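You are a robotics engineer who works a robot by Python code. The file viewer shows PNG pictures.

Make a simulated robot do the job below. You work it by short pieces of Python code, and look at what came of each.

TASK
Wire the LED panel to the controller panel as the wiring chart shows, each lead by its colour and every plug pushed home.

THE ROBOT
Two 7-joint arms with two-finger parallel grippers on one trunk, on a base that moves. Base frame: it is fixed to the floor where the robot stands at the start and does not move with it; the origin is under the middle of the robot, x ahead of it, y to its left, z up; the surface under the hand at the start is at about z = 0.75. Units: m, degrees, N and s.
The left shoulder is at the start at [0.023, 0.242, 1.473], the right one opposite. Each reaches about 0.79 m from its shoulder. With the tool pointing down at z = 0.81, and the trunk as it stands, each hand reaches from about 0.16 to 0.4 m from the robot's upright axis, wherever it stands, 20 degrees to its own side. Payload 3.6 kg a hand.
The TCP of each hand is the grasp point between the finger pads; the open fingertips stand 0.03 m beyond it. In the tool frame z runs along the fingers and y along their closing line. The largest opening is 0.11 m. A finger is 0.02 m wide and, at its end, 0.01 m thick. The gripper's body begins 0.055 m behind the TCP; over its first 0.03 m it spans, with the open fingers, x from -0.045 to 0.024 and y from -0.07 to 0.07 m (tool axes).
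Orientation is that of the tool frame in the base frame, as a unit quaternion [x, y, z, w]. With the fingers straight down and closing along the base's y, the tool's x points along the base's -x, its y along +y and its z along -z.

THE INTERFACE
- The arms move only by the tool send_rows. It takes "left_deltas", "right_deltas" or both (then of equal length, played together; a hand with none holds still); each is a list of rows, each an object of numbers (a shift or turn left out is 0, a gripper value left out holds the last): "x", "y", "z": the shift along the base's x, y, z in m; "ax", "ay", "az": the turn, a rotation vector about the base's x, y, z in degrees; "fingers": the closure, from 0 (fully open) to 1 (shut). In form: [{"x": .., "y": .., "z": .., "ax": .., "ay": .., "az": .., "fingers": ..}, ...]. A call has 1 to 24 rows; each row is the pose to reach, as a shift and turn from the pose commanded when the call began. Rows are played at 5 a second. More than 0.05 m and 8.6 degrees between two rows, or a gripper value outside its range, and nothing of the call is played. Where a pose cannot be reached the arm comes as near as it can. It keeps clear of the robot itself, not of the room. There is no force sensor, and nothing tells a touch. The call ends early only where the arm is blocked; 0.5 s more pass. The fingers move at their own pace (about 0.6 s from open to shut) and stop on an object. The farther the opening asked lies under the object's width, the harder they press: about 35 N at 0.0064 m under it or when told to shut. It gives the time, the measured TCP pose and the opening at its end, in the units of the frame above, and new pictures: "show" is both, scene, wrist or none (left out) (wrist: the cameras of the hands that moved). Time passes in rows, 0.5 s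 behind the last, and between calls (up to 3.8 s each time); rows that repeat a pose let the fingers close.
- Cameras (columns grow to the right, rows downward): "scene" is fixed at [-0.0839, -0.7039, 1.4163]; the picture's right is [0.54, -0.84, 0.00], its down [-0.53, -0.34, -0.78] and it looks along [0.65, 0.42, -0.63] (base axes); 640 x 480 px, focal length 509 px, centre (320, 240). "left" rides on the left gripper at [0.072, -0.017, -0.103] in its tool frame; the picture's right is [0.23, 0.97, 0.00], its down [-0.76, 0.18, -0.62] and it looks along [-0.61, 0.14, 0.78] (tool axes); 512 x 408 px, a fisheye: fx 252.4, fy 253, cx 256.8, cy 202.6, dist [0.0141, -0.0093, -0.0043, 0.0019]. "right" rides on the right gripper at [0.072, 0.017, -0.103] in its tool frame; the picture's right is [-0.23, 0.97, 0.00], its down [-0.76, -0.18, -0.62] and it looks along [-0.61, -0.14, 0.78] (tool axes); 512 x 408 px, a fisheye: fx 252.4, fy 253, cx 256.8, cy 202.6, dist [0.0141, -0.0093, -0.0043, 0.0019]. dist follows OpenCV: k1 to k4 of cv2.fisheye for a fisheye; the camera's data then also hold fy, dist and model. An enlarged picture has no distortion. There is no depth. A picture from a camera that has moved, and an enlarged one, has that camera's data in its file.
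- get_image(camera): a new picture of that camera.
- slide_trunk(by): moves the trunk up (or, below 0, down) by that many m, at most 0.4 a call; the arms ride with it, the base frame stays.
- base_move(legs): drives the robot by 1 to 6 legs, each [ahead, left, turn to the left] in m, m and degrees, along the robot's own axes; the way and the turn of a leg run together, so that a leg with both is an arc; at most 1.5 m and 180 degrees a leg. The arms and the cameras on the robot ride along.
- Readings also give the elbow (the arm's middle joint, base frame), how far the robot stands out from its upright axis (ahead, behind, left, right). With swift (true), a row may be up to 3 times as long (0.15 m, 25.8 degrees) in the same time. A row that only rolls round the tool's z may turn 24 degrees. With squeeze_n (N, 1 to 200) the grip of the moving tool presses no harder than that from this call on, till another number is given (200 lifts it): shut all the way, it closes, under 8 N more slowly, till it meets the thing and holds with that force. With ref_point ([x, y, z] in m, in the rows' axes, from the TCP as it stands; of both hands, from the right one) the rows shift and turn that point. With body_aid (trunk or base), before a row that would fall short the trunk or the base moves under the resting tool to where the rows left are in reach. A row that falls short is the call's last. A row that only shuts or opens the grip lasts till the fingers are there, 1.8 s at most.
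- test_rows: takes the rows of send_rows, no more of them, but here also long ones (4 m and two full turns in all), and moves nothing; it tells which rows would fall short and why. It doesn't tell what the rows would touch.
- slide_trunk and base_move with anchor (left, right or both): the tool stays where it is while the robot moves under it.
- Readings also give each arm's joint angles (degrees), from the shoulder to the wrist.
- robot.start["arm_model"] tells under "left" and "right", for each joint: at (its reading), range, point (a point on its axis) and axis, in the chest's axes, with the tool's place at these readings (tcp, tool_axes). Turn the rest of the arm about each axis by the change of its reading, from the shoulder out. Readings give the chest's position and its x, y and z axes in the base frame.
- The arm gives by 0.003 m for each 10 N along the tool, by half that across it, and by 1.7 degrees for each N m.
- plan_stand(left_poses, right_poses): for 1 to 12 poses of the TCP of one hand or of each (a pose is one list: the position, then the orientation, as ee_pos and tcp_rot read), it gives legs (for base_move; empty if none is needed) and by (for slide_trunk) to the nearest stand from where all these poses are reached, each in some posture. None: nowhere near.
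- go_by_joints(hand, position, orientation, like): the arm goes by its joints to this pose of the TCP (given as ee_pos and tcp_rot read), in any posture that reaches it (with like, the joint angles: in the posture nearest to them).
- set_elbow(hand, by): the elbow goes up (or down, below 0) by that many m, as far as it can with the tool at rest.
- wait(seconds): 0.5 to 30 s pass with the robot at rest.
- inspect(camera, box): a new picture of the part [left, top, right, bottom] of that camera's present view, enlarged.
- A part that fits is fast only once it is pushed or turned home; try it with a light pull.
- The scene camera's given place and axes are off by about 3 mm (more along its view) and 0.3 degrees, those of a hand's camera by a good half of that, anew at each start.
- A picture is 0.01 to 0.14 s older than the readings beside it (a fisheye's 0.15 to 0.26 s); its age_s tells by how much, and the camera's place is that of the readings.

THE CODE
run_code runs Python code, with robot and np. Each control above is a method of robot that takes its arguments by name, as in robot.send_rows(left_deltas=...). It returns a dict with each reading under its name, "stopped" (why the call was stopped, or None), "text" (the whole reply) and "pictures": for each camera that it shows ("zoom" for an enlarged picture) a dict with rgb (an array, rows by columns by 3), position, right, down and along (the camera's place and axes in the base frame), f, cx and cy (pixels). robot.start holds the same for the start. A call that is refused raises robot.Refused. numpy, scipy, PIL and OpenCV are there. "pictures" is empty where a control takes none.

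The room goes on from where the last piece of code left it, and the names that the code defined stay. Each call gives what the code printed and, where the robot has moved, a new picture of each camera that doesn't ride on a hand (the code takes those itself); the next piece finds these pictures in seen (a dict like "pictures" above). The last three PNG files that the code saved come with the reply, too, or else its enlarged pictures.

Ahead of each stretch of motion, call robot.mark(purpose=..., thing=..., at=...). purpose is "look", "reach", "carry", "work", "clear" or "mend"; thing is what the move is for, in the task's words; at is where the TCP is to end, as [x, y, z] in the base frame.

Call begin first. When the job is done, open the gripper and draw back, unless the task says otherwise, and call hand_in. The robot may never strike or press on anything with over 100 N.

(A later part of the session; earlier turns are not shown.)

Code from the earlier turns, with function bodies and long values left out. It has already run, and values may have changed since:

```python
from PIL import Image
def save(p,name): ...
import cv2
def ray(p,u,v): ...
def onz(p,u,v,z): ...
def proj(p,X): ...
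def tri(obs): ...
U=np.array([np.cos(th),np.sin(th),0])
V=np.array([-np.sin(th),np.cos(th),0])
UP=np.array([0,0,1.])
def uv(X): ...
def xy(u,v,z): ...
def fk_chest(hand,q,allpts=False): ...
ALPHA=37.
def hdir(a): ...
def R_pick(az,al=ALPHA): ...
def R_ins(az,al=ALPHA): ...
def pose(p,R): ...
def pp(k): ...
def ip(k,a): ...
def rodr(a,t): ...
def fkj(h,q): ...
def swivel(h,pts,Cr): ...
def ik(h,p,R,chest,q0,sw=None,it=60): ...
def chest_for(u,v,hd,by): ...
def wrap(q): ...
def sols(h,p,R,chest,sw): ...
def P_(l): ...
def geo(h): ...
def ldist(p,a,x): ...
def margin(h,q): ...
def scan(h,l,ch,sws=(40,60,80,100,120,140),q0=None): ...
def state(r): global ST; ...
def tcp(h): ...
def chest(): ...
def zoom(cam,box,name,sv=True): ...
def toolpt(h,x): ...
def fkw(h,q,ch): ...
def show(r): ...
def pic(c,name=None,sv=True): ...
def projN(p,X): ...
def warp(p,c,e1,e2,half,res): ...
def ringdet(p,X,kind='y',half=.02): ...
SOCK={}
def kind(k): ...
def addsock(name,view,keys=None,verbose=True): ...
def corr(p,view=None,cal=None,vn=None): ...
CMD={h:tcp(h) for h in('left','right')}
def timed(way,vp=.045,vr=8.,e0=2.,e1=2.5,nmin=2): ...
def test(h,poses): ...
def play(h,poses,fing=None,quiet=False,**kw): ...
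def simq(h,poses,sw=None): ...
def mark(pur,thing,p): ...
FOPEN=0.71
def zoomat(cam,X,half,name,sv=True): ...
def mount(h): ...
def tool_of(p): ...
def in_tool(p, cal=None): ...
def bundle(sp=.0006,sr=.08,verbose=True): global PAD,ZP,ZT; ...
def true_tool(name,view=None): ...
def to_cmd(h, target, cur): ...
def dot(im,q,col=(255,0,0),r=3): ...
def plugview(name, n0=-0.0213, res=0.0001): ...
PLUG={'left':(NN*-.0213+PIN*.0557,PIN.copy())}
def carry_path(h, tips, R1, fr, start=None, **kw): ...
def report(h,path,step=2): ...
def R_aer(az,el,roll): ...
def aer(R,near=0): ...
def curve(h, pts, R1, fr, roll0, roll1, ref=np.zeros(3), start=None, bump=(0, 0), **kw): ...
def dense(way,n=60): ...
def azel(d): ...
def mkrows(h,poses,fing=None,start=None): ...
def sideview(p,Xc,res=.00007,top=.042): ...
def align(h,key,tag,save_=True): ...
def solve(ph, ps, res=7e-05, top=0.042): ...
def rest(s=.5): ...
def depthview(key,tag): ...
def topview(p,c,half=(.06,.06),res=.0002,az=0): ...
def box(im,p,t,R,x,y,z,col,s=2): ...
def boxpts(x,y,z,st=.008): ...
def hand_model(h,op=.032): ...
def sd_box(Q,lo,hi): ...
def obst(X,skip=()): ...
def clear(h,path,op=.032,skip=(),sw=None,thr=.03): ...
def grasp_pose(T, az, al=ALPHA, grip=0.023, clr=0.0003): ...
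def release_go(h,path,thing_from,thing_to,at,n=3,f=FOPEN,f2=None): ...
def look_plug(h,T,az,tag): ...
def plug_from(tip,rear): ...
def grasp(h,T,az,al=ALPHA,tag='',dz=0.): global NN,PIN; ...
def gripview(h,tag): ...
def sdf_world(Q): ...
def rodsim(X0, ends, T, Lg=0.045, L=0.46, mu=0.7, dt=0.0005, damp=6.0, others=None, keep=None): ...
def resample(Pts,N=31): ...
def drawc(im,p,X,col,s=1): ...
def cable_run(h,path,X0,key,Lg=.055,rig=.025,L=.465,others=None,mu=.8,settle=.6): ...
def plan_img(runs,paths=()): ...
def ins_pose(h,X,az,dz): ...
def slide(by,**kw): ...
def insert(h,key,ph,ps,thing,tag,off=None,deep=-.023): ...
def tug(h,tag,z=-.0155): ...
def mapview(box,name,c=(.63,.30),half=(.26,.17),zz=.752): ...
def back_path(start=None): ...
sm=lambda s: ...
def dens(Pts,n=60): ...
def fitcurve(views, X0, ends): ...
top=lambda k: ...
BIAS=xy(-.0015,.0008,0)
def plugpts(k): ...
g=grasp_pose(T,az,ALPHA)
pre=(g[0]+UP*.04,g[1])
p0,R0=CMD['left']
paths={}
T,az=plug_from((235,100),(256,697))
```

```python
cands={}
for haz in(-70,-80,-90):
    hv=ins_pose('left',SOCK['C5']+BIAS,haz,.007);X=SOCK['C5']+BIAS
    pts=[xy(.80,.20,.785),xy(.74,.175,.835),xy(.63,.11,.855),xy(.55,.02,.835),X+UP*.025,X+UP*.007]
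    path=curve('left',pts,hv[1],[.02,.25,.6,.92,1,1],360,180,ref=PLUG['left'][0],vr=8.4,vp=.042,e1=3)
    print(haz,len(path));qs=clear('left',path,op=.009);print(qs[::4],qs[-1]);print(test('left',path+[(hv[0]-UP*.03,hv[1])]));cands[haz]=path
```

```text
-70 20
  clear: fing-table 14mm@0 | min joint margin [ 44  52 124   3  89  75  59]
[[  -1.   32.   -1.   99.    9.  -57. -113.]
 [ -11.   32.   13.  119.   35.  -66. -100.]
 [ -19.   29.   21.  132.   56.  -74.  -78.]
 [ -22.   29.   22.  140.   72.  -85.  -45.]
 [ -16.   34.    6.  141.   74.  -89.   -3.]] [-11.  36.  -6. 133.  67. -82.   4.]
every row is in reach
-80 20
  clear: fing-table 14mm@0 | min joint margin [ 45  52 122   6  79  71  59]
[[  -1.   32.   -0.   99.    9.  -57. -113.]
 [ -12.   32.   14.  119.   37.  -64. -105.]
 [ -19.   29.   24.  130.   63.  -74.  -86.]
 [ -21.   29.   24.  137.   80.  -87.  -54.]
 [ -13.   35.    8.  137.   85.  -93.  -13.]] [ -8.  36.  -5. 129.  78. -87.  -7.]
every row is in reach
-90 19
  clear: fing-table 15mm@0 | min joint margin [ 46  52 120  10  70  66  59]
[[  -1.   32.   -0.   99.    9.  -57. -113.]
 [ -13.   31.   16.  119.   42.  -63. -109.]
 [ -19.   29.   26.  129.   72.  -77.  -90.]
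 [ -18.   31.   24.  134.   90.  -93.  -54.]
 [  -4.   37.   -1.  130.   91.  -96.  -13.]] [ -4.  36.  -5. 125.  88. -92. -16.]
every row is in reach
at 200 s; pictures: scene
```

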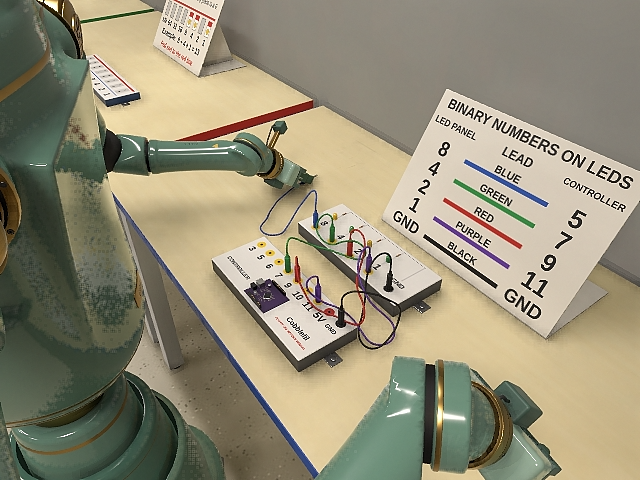

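```python
hv=ins_pose('left',SOCK['C5']+BIAS,-85,.007)
path=curve('left',pts,hv[1],[.02,.25,.6,.92,1,1],360,180,ref=PLUG['left'][0],vr=8.4,vp=.042,e1=3)
print(test('left',path))
mark('carry','blue lead, second plug to controller 5',hv[0])
play('left',path);rest();align('left','C5','70');z=zoom('scene',[220,160,380,280],'Z70')
```

```text
every row is in reach
t 203.7 stop None uv [0.5366 0.0045 0.8434] err(mm) [-0.1 -0.8 -0.7] rot [-0.21 -0.12  0.05] open 0.0088 q [-6.2, 37.2, -5.6, 127.7, 82.5, -87.4, -11.2] elbow [0.33 0.32 0.95]
ring (np.float64(8.78), np.float64(0.06), array([-0.27, -0.3 ,  0.  ]))
predicted tip offset uv mm [ 0.8  -0.15  7.21] axis [ 0.0021 -0.0016 -1.    ] lateral hand/scene [-0.75, 0.78]
at 204 s; pictures: scene, al.png, Z70.png
```

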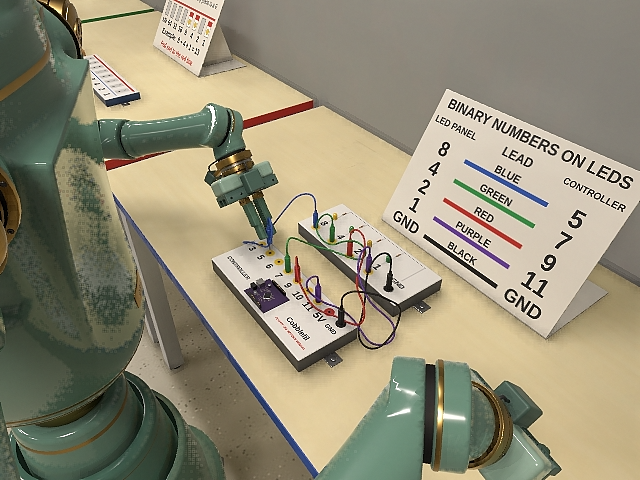

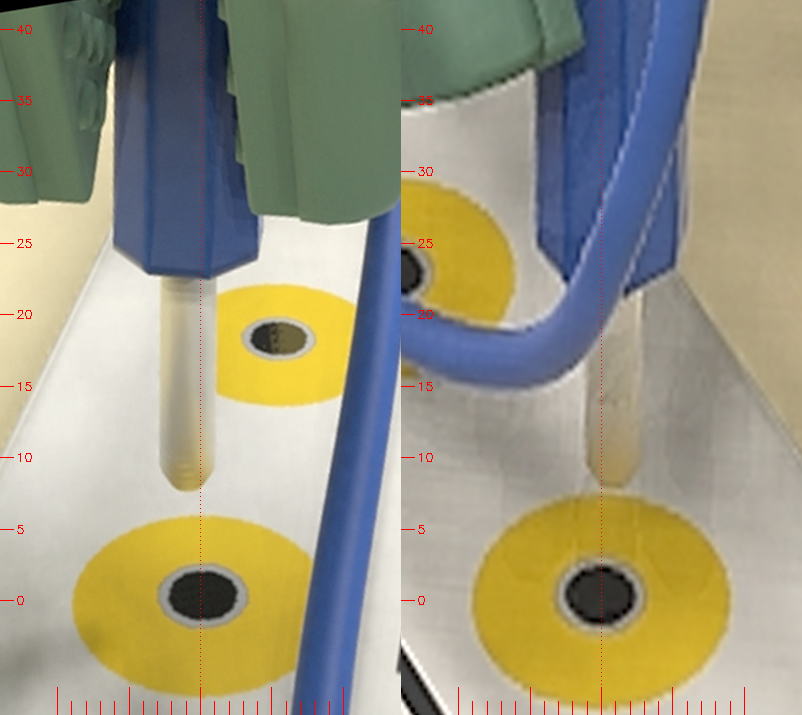

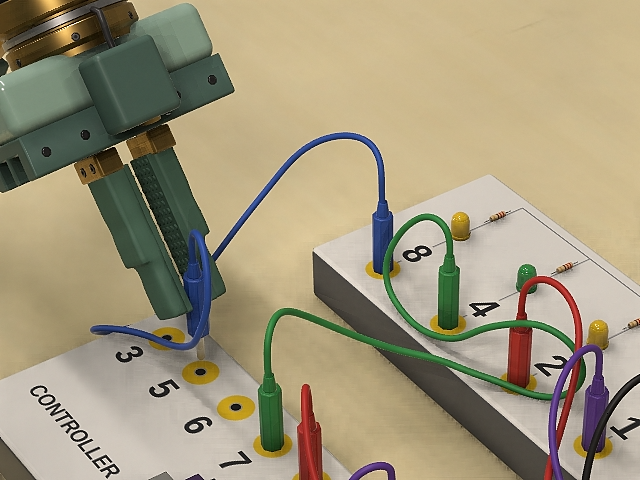

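```python
pic('left','L70');z=zoom('scene',[232,200,312,270],'Z70b')
```

```text
at 204 s; pictures: L70.png, Z70b.png
```

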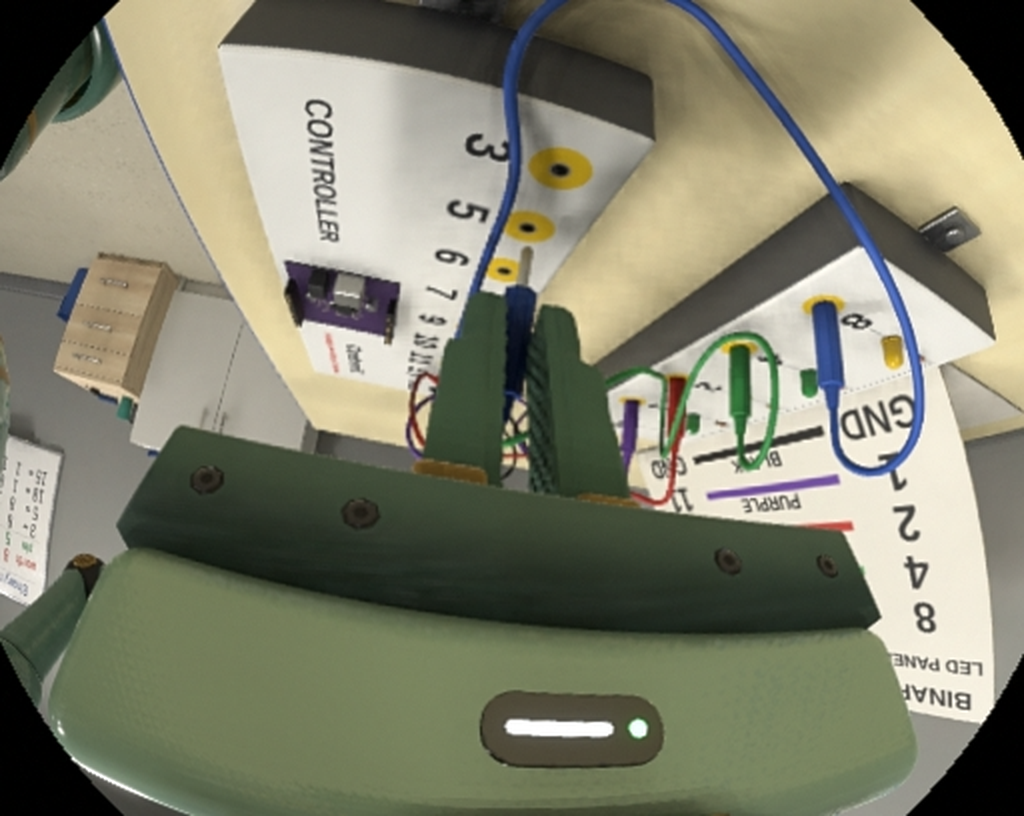

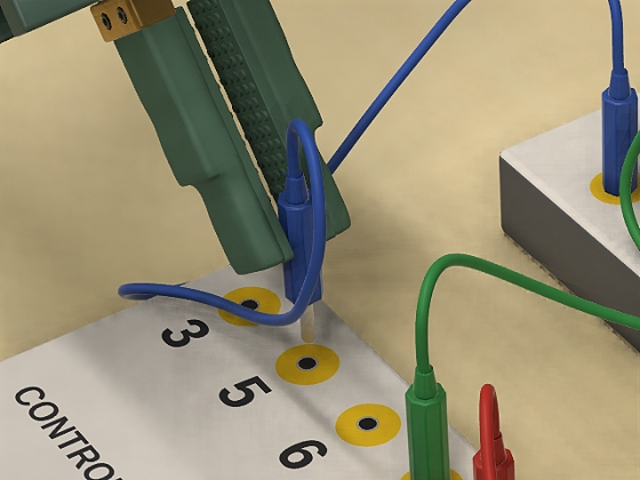

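```python
insert('left','C5',(187,492),(612,489),'blue lead, second plug into controller 5','71')
```

```text
offset [0.92 0.09 7.95] [0.01, 0.01]
t 206.6 stop None uv [0.5362 0.0045 0.8181] err(mm) [ 0.4 -0.8  4.9] rot [-0.47 -0.26  0.07] open 0.0088 q [-7.8, 34.3, -5.5, 123.9, 80.1, -84.6, -17.1] elbow [0.31 0.31 0.94]
at 207 s; pictures: scene, in.png
```

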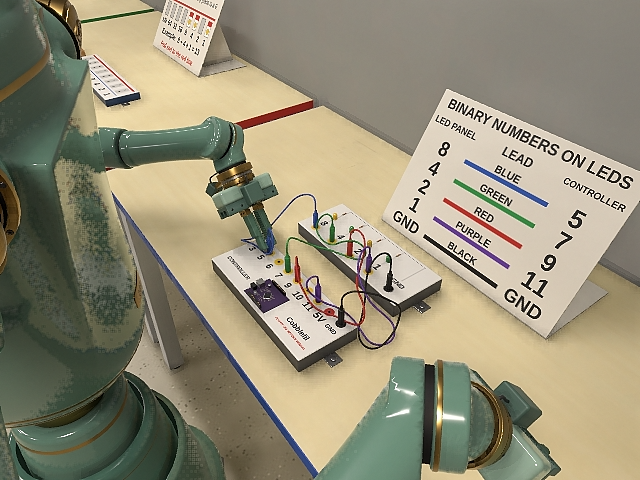

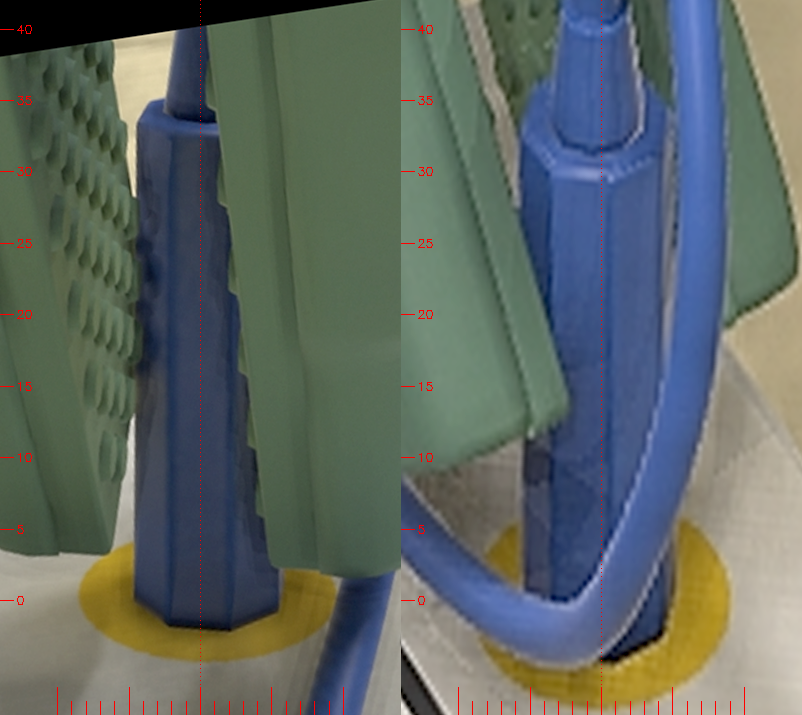

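```python
tug('left','71')
p0,R0=CMD['left'];a=p0-R0[:,2]*.055
end=xy(.60,.30,.93);Re=R_aer(-70,53,180)
path=curve('left',[a,a+V*.06+UP*.035,end],Re,[0,.2,1],180,180,vr=8.4,vp=.042,e1=3)
qs=clear('left',path,op=.032);print(len(path),qs[::3],qs[-1]);print(test('left',path))
print([uv(p[0]).round(3) for p in path])
pic('left','L71')
```

```text
t 207.2 stop None uv [0.5364 0.004  0.8183] err(mm) [ 0.6 -1.3 -2.4] rot [-0.07 -0.04  0.2 ] open 0.0088 q [-7.5, 34.6, -6.0, 124.3, 80.0, -85.2, -16.0] elbow [0.31 0.32 0.94]
  clear: fing-C5 8mm@0, fing-ctrl 22mm@0 | min joint margin [ 46  53  94   9  37  40 152]
11 [[  -9.   35.   -3.  127.   83.  -89.  -15.]
 [ -18.   32.   25.  135.  105. -109.  -11.]
 [ -20.   32.   46.  125.  122. -120.  -14.]
 [ -18.   38.   53.  109.  127. -124.  -20.]] [ -18.   39.   53.  107.  127. -124.  -20.]
every row is in reach
[array([0.535, 0.012, 0.833]), array([0.533, 0.033, 0.86 ]), array([0.532, 0.064, 0.884]), array([0.533, 0.099, 0.9  ]), array([0.538, 0.136, 0.909]), array([0.547, 0.172, 0.917]), array([0.558, 0.209, 0.923]), array([0.573, 0.245, 0.927]), array([0.587, 0.275, 0.929]), array([0.596, 0.293, 0.93 ]), array([0.6 , 0.3 , 0.93])]
at 207 s; pictures: scene, in.png, L71.png
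```

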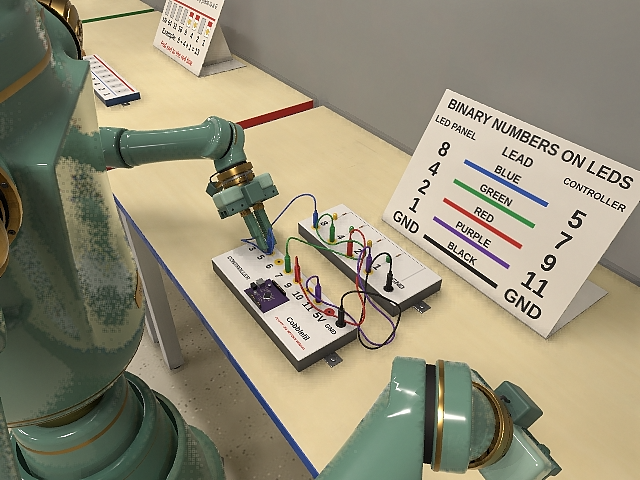

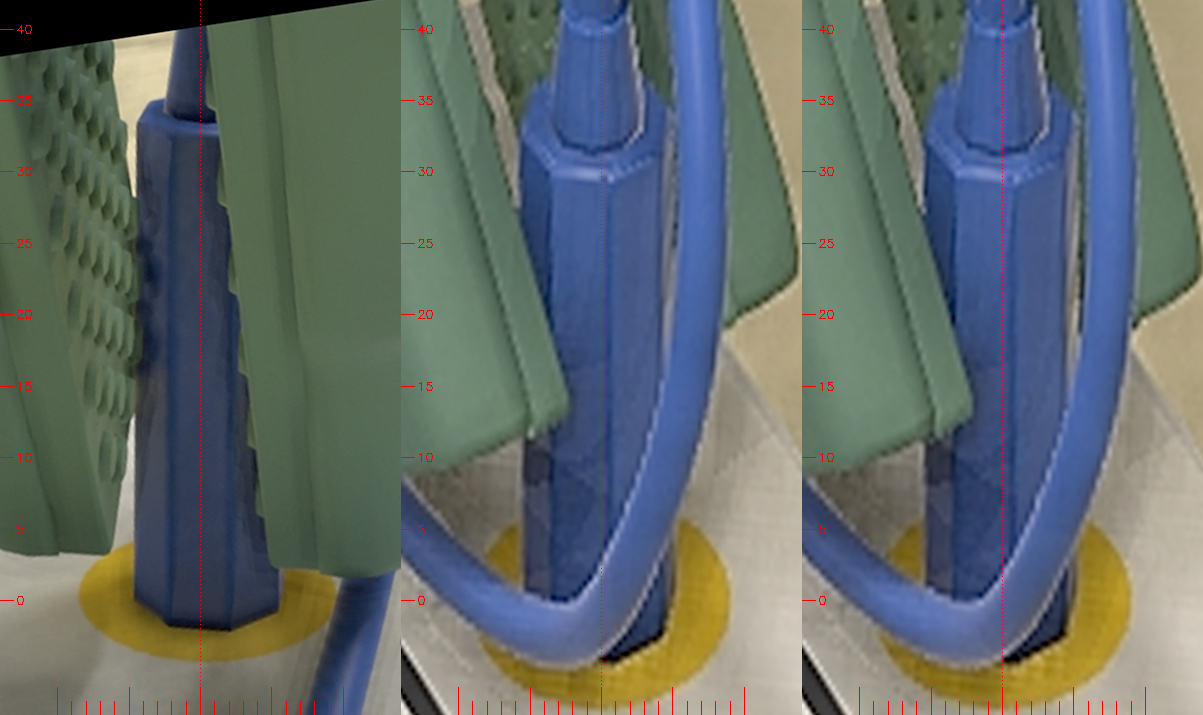

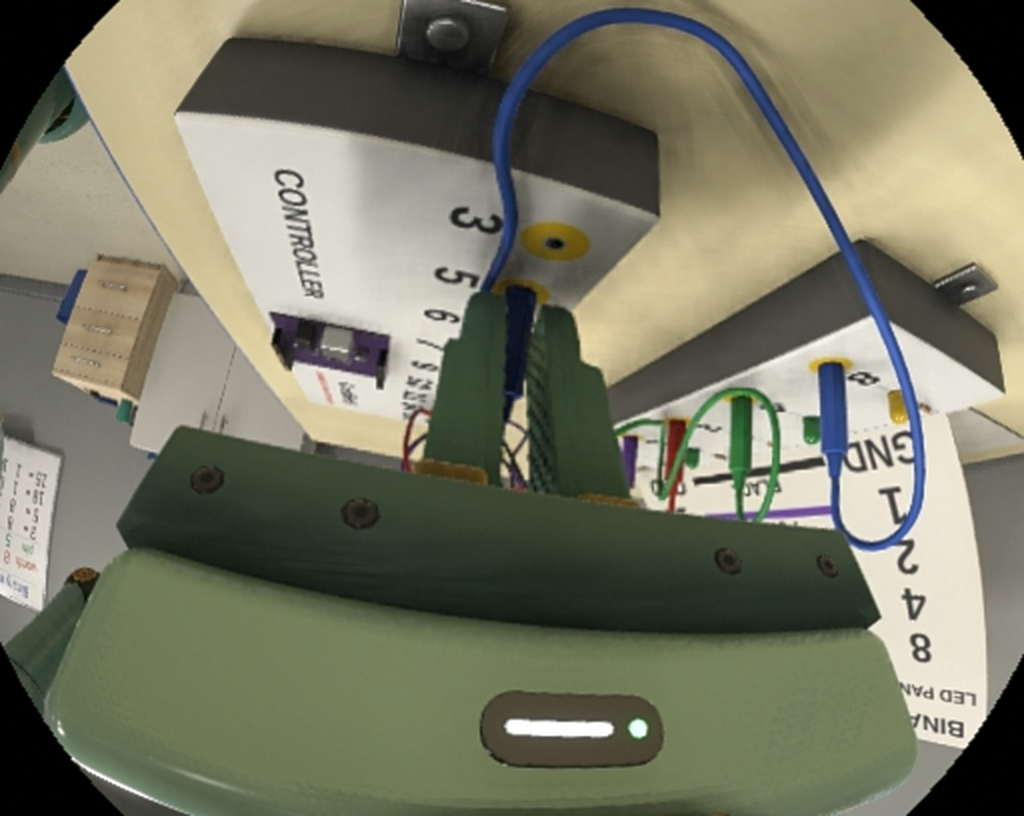

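```python
mark('clear','blue lead plug in controller 5',end)
poses=[CMD['left']]+path
f=[FOPEN]*5+[.5,.25]+[0.]*(len(poses)-7)
L=mkrows('left',poses,f);Rr=[{'fingers':float(x)} for x in [.82]*5+[.5,.25]+[0.]*(len(poses)-7)]
r=robot.send_rows(left_deltas=L,right_deltas=Rr);state(r);CMD['left']=poses[-1]
print(r['stopped'],r['left_opening'],r['right_opening'],uv(tcp('left')[0]),uv(tcp('right')[0]))
z=zoom('scene',[205,175,445,375],'Z72')
print(list(SOCK))
```

```text
None 0.11 0.1101 [0.6011 0.2993 0.931 ] [ 0.5    -0.5804  0.9454]
['C3', 'C5', 'C6', 'C7', 'C9', 'C10', 'C11', 'C5V', 'CG', 'L8', 'L4', 'L2', 'L1', 'LG']
at 210 s; pictures: scene, Z72.png
```

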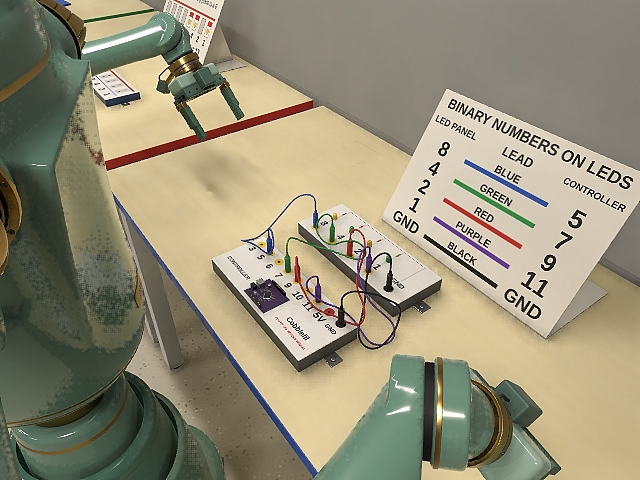

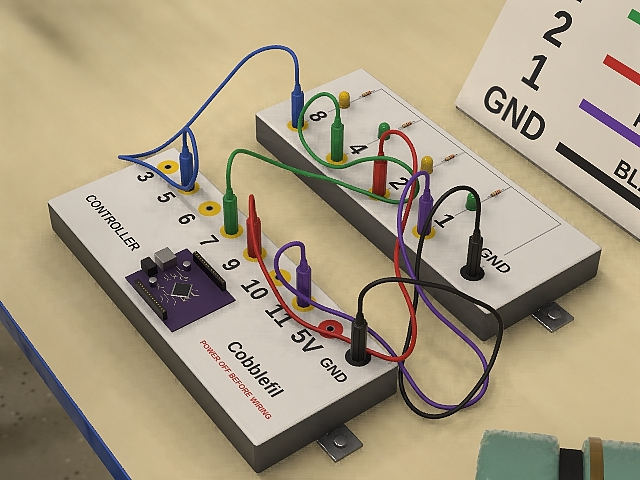

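```python
rows=[]
for keys in(['L8','L4','L2','L1','LG'],['C5','C7','C9','C11','CG']):
    ims=[]
    for k in keys:
        a=np.ascontiguousarray(depthview(k,'F'+k));a=cv2.resize(a,None,fx=.7,fy=.7,interpolation=cv2.INTER_AREA);cv2.putText(a,k,(200,30),cv2.FONT_HERSHEY_SIMPLEX,.9,(255,0,0),2);ims.append(a)
    rows.append(np.hstack(ims))
Image.fromarray(np.vstack(rows)).save('final.png')
z=zoom('scene',[215,185,445,375],'ZF',False);im,G=warp(corr(z),xy(.59,-.115,.7815),-V,-U,(.2,.2),.0004);Image.fromarray(im).save('top.png')
z=zoom('scene',[370,80,640,345],'chart')
```

```text
at 210 s; pictures: final.png, top.png, chart.png
```

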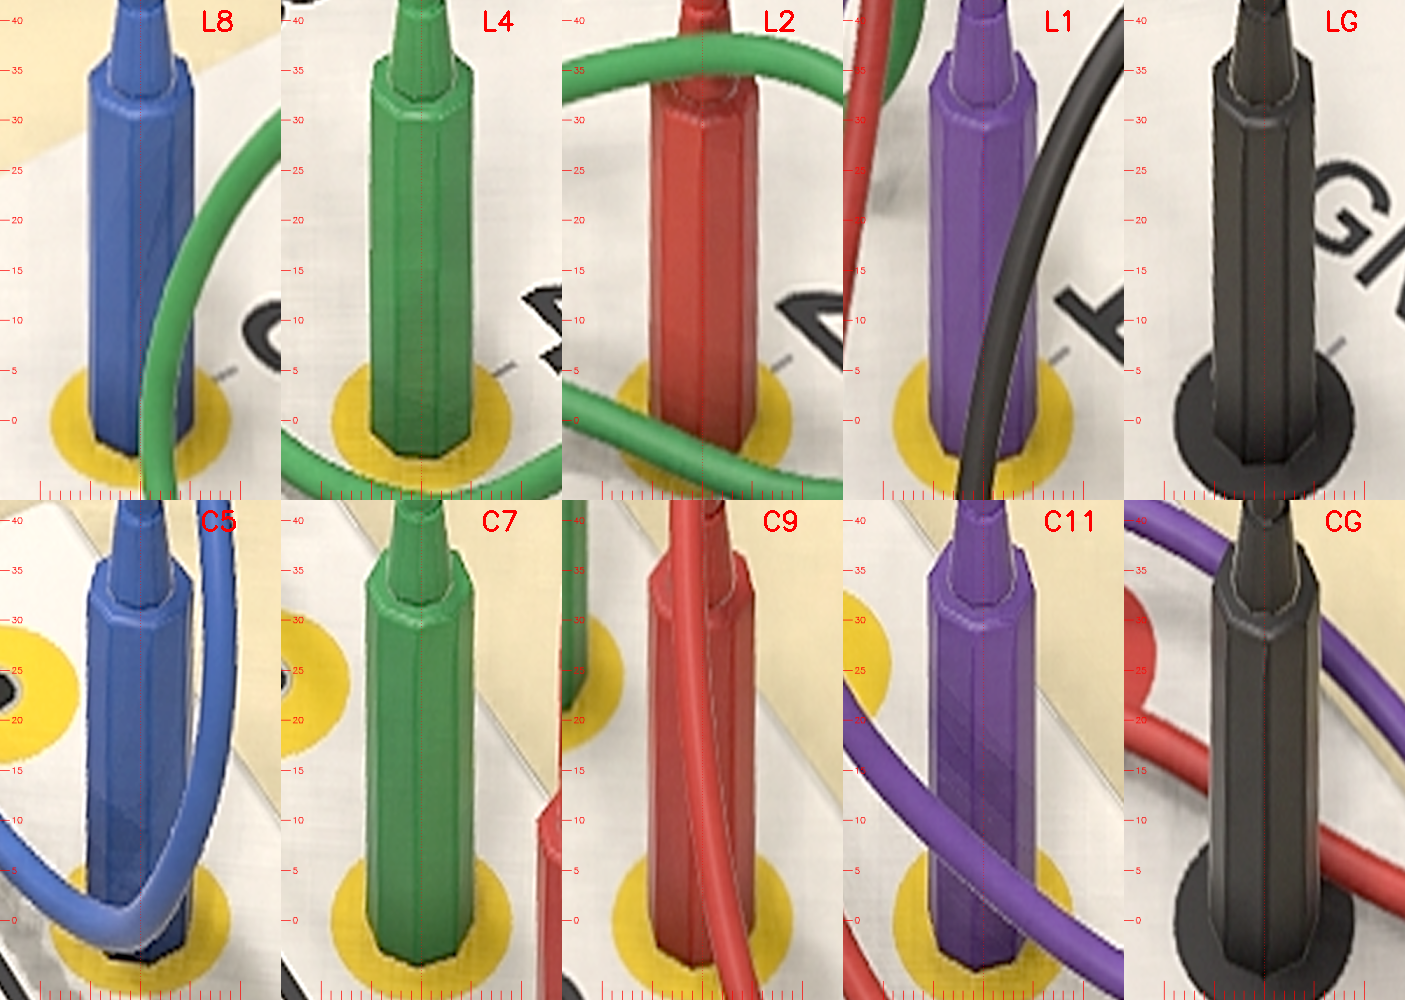

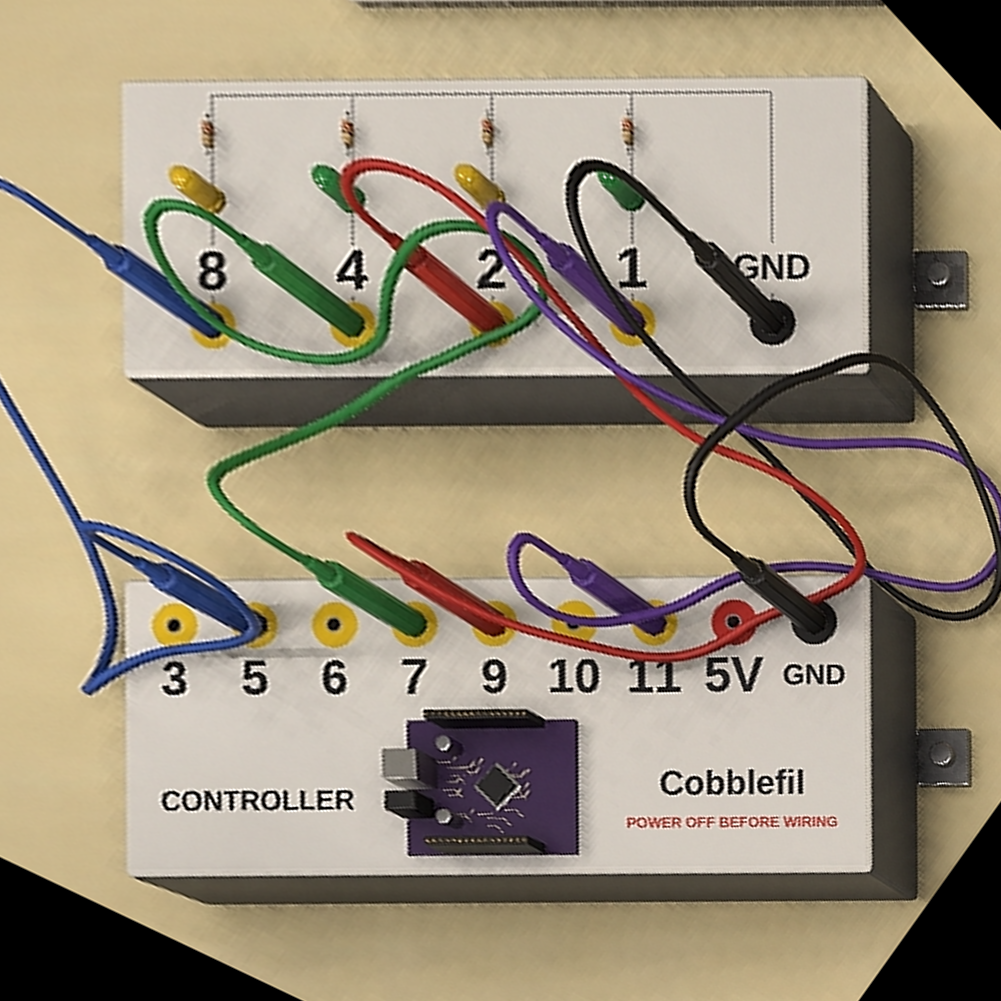

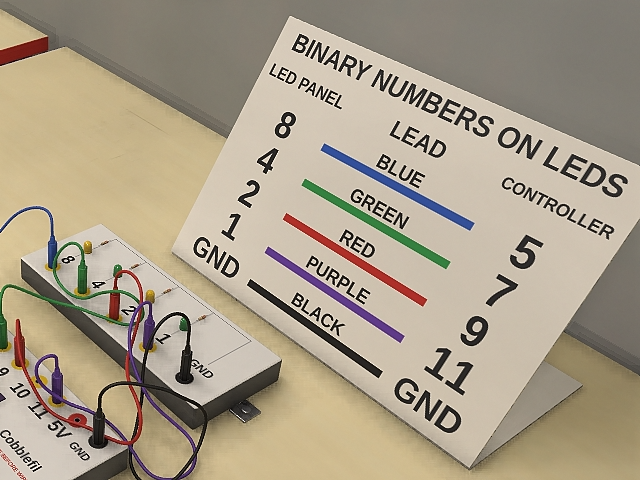

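Request:
hand_in()

```text
Handed in.
```

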